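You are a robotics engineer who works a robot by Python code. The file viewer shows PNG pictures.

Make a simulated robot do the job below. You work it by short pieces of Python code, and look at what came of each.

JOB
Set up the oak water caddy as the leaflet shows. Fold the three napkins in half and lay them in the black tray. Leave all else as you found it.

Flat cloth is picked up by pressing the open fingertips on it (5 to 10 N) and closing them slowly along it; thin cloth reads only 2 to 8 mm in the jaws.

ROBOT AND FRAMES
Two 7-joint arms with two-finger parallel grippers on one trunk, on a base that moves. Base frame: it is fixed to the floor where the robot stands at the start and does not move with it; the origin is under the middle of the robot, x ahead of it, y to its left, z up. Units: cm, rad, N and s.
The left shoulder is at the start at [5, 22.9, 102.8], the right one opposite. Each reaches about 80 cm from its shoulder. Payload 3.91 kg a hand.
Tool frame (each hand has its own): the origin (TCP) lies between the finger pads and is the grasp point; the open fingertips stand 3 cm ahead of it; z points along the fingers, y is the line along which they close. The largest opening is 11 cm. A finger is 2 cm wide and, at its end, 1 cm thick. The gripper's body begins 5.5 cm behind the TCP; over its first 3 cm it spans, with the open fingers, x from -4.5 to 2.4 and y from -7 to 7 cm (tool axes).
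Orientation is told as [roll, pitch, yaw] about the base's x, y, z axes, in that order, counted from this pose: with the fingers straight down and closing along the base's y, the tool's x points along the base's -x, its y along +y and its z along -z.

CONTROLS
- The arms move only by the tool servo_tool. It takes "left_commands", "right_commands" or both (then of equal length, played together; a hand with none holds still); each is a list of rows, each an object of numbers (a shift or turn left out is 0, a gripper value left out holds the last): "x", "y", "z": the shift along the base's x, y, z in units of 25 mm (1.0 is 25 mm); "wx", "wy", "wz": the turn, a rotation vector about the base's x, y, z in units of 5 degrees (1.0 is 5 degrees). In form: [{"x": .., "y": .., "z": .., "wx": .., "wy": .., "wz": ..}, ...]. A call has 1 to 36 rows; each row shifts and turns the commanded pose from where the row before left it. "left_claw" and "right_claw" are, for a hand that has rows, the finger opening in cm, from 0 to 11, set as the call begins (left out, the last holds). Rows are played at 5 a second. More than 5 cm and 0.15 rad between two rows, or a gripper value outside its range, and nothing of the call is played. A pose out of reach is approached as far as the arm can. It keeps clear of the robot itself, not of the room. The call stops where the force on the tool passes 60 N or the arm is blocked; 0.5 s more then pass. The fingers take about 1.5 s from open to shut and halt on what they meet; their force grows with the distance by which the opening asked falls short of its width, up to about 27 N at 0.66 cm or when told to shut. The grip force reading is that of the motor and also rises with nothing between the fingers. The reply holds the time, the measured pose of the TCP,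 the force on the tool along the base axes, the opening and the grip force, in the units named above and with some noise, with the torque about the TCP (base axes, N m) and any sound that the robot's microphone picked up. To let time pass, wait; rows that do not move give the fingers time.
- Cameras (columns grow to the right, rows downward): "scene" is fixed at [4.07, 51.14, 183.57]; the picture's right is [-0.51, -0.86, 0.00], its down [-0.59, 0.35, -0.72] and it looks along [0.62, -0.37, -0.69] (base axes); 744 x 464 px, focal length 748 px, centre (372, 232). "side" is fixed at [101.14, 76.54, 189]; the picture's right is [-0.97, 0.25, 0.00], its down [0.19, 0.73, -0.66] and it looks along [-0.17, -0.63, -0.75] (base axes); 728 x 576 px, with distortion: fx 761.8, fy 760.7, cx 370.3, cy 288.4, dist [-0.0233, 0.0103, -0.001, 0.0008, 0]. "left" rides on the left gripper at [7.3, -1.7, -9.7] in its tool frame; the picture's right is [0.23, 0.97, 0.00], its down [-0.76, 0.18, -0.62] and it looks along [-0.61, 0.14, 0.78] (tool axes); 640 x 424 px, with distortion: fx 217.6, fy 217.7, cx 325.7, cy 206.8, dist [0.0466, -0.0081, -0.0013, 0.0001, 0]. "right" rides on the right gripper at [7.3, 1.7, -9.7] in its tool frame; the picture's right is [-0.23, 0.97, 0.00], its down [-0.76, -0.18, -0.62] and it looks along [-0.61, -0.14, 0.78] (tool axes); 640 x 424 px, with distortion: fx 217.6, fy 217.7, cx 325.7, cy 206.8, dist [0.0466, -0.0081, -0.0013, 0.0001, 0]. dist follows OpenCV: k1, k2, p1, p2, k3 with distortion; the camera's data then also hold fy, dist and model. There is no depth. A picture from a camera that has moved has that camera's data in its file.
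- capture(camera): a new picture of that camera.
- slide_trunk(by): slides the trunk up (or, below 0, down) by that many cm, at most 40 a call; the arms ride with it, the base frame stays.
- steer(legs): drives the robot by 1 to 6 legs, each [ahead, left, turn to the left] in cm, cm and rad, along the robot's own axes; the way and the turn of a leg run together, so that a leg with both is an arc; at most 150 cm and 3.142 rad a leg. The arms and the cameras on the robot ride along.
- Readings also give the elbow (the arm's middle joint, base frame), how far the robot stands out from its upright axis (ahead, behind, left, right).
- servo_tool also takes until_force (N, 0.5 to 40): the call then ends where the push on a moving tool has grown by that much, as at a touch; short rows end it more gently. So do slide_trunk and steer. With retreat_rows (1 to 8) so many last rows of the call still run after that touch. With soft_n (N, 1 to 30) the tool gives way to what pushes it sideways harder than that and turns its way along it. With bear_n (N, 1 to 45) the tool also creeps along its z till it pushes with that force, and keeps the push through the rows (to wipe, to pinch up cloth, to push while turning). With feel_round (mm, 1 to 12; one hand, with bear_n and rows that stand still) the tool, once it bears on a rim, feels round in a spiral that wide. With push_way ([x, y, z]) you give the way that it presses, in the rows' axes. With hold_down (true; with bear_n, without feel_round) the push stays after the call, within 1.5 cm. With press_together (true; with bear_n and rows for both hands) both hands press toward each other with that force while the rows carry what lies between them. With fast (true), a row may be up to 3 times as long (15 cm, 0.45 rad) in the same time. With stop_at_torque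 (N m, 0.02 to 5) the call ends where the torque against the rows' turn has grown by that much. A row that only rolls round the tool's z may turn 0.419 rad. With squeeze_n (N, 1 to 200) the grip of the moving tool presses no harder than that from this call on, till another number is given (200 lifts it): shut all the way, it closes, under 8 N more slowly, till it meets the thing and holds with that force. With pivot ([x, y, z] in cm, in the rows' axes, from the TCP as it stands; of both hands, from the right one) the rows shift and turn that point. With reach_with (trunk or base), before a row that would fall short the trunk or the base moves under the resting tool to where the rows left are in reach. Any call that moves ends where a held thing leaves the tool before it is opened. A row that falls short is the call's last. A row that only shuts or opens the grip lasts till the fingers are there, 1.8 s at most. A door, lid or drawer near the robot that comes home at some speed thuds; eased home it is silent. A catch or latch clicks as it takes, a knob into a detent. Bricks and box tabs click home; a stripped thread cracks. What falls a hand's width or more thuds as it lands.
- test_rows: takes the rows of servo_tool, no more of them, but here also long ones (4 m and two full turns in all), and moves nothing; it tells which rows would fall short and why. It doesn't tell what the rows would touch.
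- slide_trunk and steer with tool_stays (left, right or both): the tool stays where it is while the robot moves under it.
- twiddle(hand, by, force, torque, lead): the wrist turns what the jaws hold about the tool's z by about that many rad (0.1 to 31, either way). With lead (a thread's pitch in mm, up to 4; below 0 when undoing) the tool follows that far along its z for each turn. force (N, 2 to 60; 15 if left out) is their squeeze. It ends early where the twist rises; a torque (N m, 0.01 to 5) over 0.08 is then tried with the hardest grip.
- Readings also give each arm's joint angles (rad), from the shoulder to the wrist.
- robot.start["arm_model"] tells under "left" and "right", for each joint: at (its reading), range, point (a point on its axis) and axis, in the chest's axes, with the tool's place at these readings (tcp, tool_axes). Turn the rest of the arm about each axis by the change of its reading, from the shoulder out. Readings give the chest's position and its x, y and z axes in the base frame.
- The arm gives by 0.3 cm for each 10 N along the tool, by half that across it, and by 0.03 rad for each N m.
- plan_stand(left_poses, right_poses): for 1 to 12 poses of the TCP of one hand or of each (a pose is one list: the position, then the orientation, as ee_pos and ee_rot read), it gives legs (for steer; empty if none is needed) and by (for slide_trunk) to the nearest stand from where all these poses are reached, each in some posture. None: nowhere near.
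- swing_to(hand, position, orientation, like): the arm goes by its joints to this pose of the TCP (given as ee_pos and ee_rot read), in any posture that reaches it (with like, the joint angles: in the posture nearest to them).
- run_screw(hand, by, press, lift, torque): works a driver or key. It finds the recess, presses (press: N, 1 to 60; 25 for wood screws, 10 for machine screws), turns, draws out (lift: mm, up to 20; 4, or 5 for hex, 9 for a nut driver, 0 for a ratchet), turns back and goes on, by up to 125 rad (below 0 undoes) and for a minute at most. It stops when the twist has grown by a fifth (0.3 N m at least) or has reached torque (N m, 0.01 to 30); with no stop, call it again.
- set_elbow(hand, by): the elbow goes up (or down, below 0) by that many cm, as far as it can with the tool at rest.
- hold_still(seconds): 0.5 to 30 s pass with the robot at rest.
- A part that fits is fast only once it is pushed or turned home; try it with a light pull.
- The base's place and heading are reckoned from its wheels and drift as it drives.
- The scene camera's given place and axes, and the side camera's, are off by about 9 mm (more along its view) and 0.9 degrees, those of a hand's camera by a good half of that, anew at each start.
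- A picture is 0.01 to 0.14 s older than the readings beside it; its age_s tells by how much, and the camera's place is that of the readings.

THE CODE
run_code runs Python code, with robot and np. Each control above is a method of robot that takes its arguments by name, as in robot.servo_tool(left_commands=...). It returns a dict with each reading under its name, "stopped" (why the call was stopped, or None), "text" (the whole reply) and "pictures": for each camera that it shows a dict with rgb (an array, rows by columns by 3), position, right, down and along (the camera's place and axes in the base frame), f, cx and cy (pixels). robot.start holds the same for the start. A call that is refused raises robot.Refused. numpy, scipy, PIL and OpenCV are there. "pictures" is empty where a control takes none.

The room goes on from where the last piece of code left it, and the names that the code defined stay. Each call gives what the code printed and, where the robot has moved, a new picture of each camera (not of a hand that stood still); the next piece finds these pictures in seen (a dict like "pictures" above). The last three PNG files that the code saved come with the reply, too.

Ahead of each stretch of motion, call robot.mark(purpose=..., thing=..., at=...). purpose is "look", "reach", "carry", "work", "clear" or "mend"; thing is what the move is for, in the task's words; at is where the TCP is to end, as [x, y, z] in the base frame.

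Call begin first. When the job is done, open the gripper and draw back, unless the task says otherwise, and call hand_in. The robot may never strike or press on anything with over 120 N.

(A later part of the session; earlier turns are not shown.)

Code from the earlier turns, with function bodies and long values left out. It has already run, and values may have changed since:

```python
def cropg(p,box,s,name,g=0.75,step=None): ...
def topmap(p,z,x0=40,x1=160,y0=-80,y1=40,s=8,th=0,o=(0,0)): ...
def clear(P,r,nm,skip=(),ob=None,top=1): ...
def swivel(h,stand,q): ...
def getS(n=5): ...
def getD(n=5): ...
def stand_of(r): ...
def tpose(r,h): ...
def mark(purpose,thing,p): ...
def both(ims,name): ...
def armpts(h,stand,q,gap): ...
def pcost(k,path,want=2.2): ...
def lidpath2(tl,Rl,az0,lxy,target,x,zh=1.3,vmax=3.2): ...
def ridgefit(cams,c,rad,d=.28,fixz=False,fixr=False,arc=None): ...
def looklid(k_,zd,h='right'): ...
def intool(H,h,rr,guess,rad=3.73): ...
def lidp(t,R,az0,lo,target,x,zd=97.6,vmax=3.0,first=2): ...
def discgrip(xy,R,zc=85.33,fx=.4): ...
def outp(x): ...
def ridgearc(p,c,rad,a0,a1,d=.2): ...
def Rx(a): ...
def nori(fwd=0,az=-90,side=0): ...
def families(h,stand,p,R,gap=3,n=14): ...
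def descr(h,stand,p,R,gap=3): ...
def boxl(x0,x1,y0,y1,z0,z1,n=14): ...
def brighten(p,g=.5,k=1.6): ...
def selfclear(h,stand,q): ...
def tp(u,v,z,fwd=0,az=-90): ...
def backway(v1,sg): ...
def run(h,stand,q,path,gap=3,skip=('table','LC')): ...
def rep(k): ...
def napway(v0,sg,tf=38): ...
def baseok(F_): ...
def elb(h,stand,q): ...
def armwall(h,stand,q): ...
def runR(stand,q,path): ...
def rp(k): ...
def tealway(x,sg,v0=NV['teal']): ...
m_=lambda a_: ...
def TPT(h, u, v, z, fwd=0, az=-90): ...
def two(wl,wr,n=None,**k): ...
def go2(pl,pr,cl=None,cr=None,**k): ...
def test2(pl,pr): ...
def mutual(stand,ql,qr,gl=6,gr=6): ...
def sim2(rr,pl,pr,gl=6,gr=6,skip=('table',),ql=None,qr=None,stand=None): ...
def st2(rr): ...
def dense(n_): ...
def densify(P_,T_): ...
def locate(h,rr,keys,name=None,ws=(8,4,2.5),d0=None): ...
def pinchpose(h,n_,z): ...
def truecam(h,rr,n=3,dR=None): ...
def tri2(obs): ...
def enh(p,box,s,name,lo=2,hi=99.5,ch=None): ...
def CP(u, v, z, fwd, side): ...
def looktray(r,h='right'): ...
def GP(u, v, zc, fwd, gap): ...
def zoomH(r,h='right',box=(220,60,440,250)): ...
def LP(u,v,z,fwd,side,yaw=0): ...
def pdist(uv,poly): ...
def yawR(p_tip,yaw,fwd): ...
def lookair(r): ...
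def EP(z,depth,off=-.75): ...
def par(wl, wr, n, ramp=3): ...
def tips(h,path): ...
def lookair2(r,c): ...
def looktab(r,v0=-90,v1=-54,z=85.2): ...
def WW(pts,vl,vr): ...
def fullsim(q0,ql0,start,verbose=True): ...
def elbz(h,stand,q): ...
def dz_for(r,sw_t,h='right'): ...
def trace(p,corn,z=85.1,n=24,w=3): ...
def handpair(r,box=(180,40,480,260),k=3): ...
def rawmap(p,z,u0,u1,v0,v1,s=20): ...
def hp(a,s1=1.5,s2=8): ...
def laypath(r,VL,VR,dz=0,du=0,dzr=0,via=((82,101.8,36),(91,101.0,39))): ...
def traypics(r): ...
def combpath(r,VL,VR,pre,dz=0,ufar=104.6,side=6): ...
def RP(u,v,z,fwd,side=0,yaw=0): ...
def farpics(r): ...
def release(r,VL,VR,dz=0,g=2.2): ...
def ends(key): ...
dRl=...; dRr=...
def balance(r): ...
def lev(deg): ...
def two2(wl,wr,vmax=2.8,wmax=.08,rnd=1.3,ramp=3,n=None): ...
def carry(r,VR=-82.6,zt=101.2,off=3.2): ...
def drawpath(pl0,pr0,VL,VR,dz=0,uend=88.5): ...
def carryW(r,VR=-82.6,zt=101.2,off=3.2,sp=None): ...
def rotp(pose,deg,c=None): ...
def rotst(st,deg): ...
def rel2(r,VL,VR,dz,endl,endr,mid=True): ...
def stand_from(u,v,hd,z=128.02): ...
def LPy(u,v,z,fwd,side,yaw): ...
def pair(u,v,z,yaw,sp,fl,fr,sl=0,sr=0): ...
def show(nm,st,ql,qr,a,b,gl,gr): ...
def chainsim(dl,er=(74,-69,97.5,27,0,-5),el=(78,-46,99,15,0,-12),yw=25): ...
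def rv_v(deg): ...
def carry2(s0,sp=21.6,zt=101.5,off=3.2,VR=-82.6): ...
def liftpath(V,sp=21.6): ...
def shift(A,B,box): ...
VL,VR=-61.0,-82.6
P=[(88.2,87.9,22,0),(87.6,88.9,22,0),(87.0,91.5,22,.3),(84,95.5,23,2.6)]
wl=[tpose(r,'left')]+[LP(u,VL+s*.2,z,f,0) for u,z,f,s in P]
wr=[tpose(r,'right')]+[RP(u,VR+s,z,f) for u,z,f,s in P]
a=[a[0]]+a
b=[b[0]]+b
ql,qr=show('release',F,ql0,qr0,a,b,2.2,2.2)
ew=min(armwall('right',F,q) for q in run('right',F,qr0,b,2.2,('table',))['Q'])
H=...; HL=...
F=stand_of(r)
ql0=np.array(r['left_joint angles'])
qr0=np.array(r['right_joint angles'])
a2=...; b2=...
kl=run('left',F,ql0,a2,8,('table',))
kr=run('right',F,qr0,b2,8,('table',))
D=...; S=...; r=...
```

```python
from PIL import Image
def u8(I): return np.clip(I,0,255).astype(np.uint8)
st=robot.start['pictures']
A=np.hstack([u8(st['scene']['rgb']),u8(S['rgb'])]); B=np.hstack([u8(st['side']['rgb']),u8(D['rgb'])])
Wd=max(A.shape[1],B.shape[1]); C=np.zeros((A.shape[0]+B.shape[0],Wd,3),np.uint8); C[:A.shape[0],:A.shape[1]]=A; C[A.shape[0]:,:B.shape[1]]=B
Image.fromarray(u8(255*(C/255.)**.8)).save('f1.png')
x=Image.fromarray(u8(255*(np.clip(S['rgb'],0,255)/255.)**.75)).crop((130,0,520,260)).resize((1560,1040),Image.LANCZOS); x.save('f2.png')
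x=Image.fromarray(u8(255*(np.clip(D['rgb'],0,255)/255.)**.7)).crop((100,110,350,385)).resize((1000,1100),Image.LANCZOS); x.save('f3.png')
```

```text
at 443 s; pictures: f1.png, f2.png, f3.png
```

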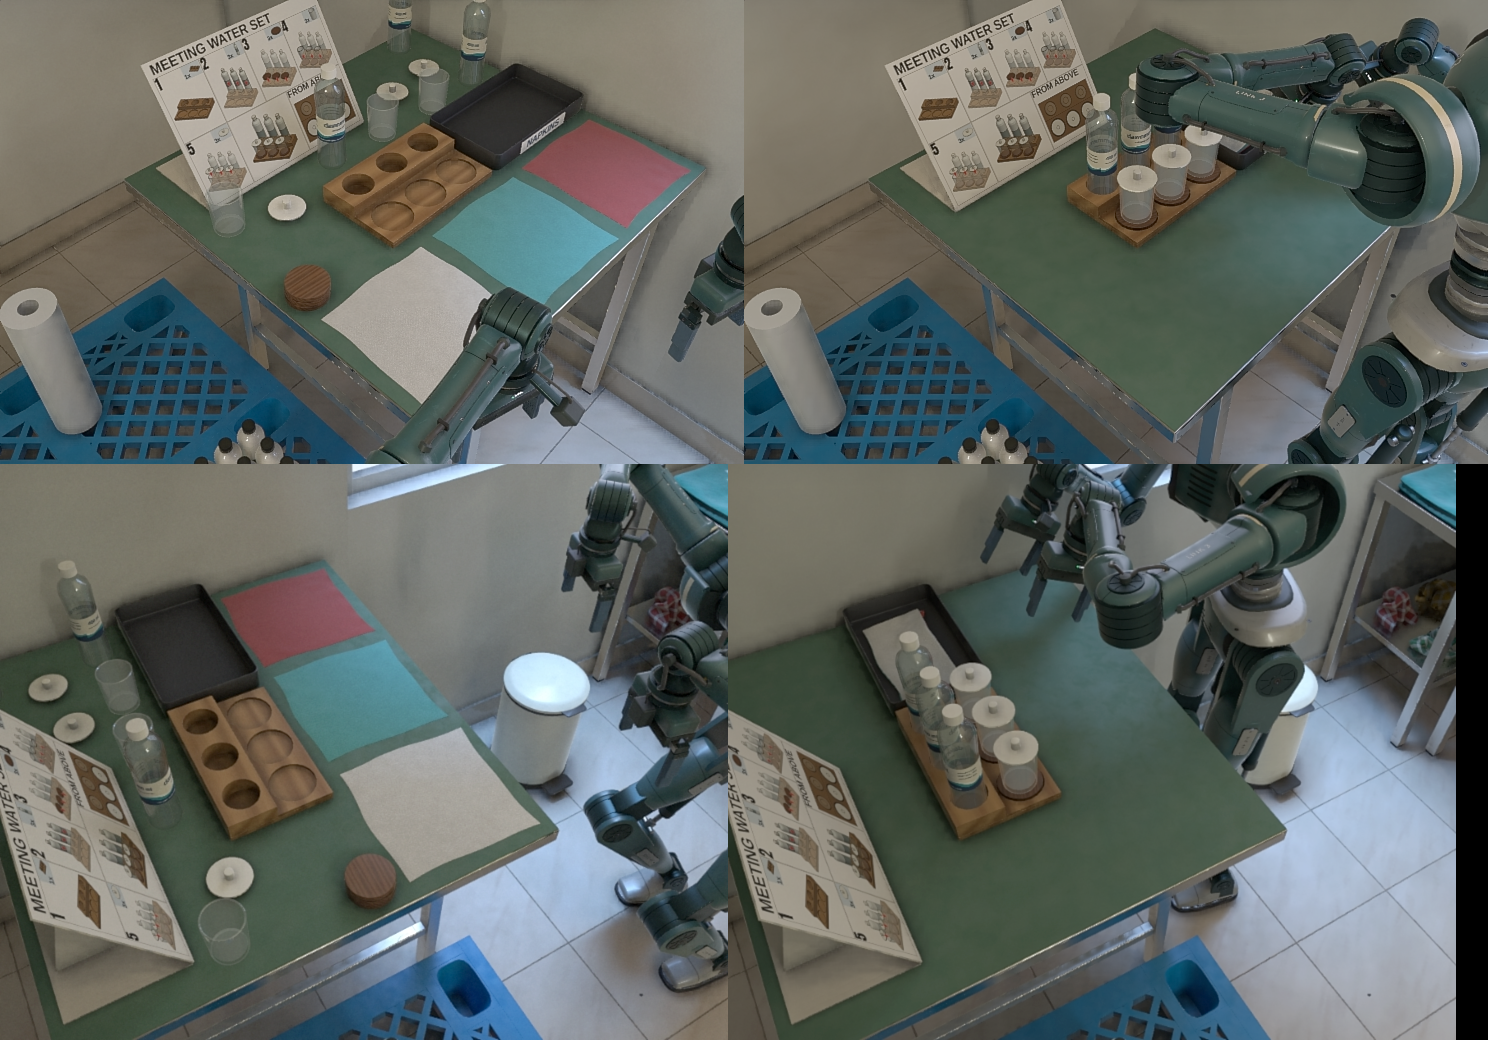

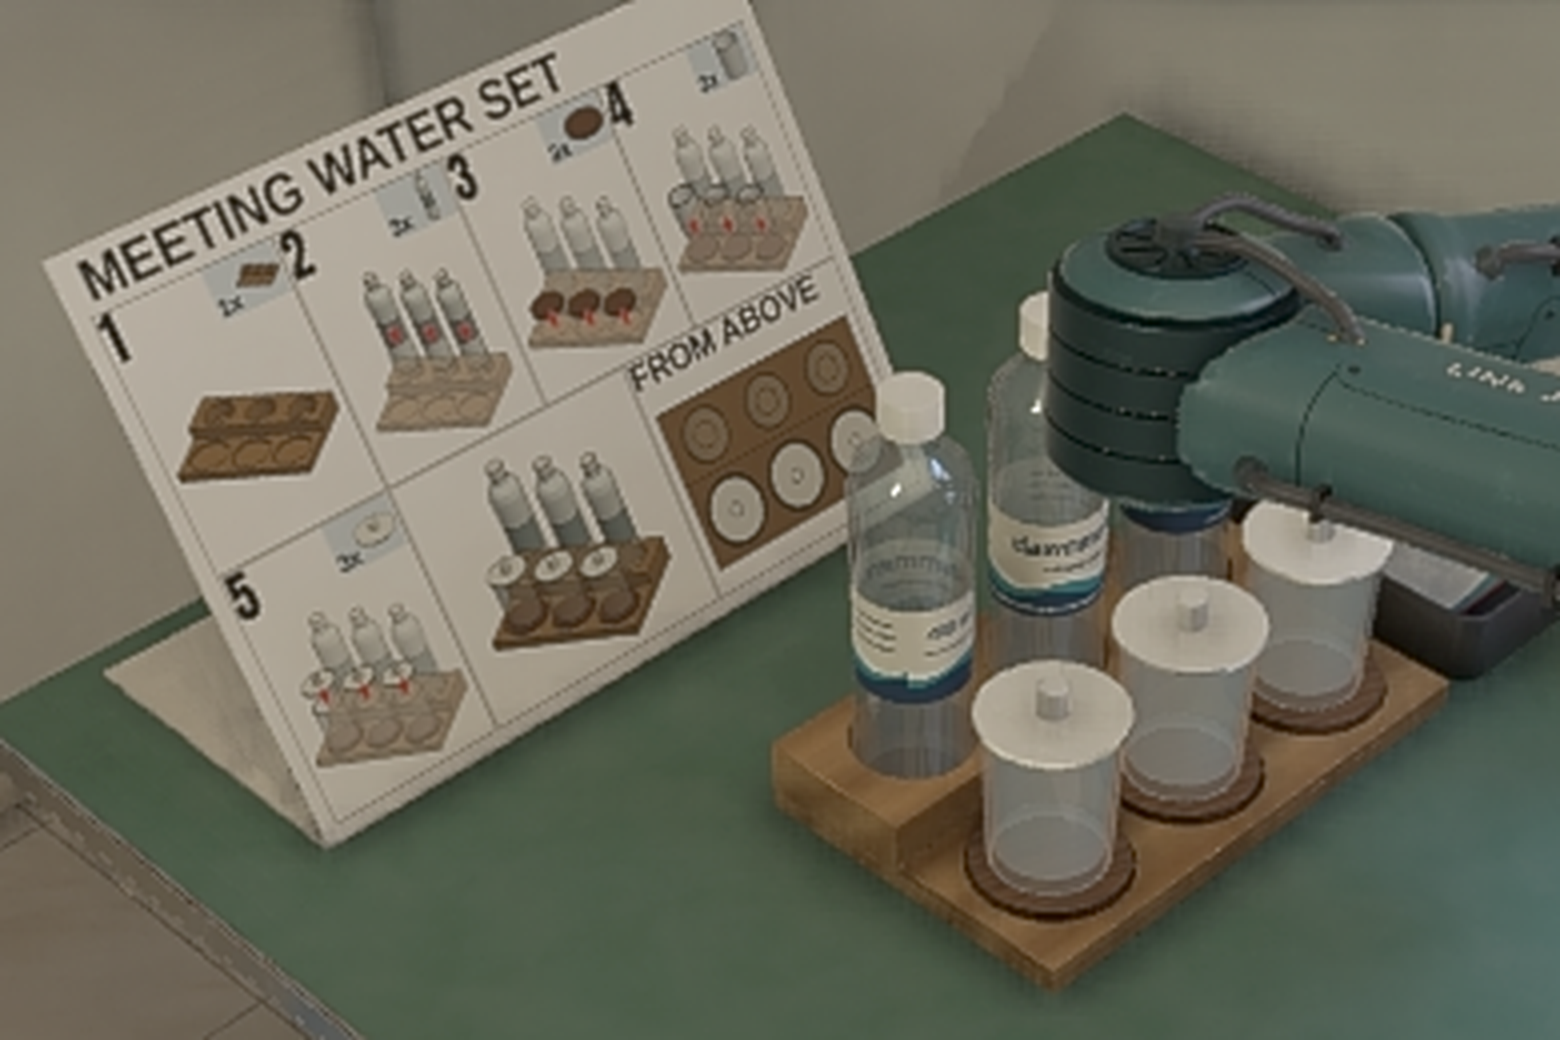

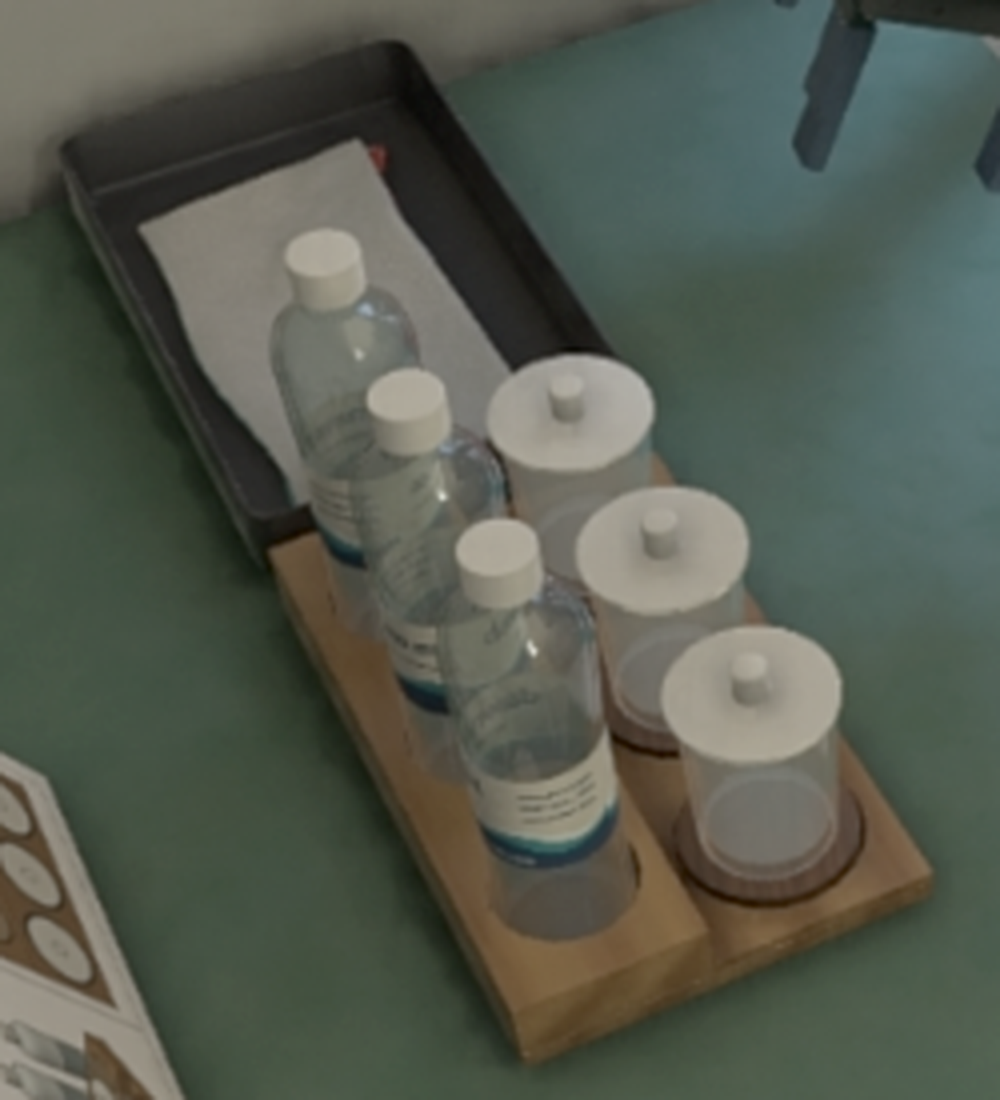

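Request:
hand_in()

```text
Handed in.
```

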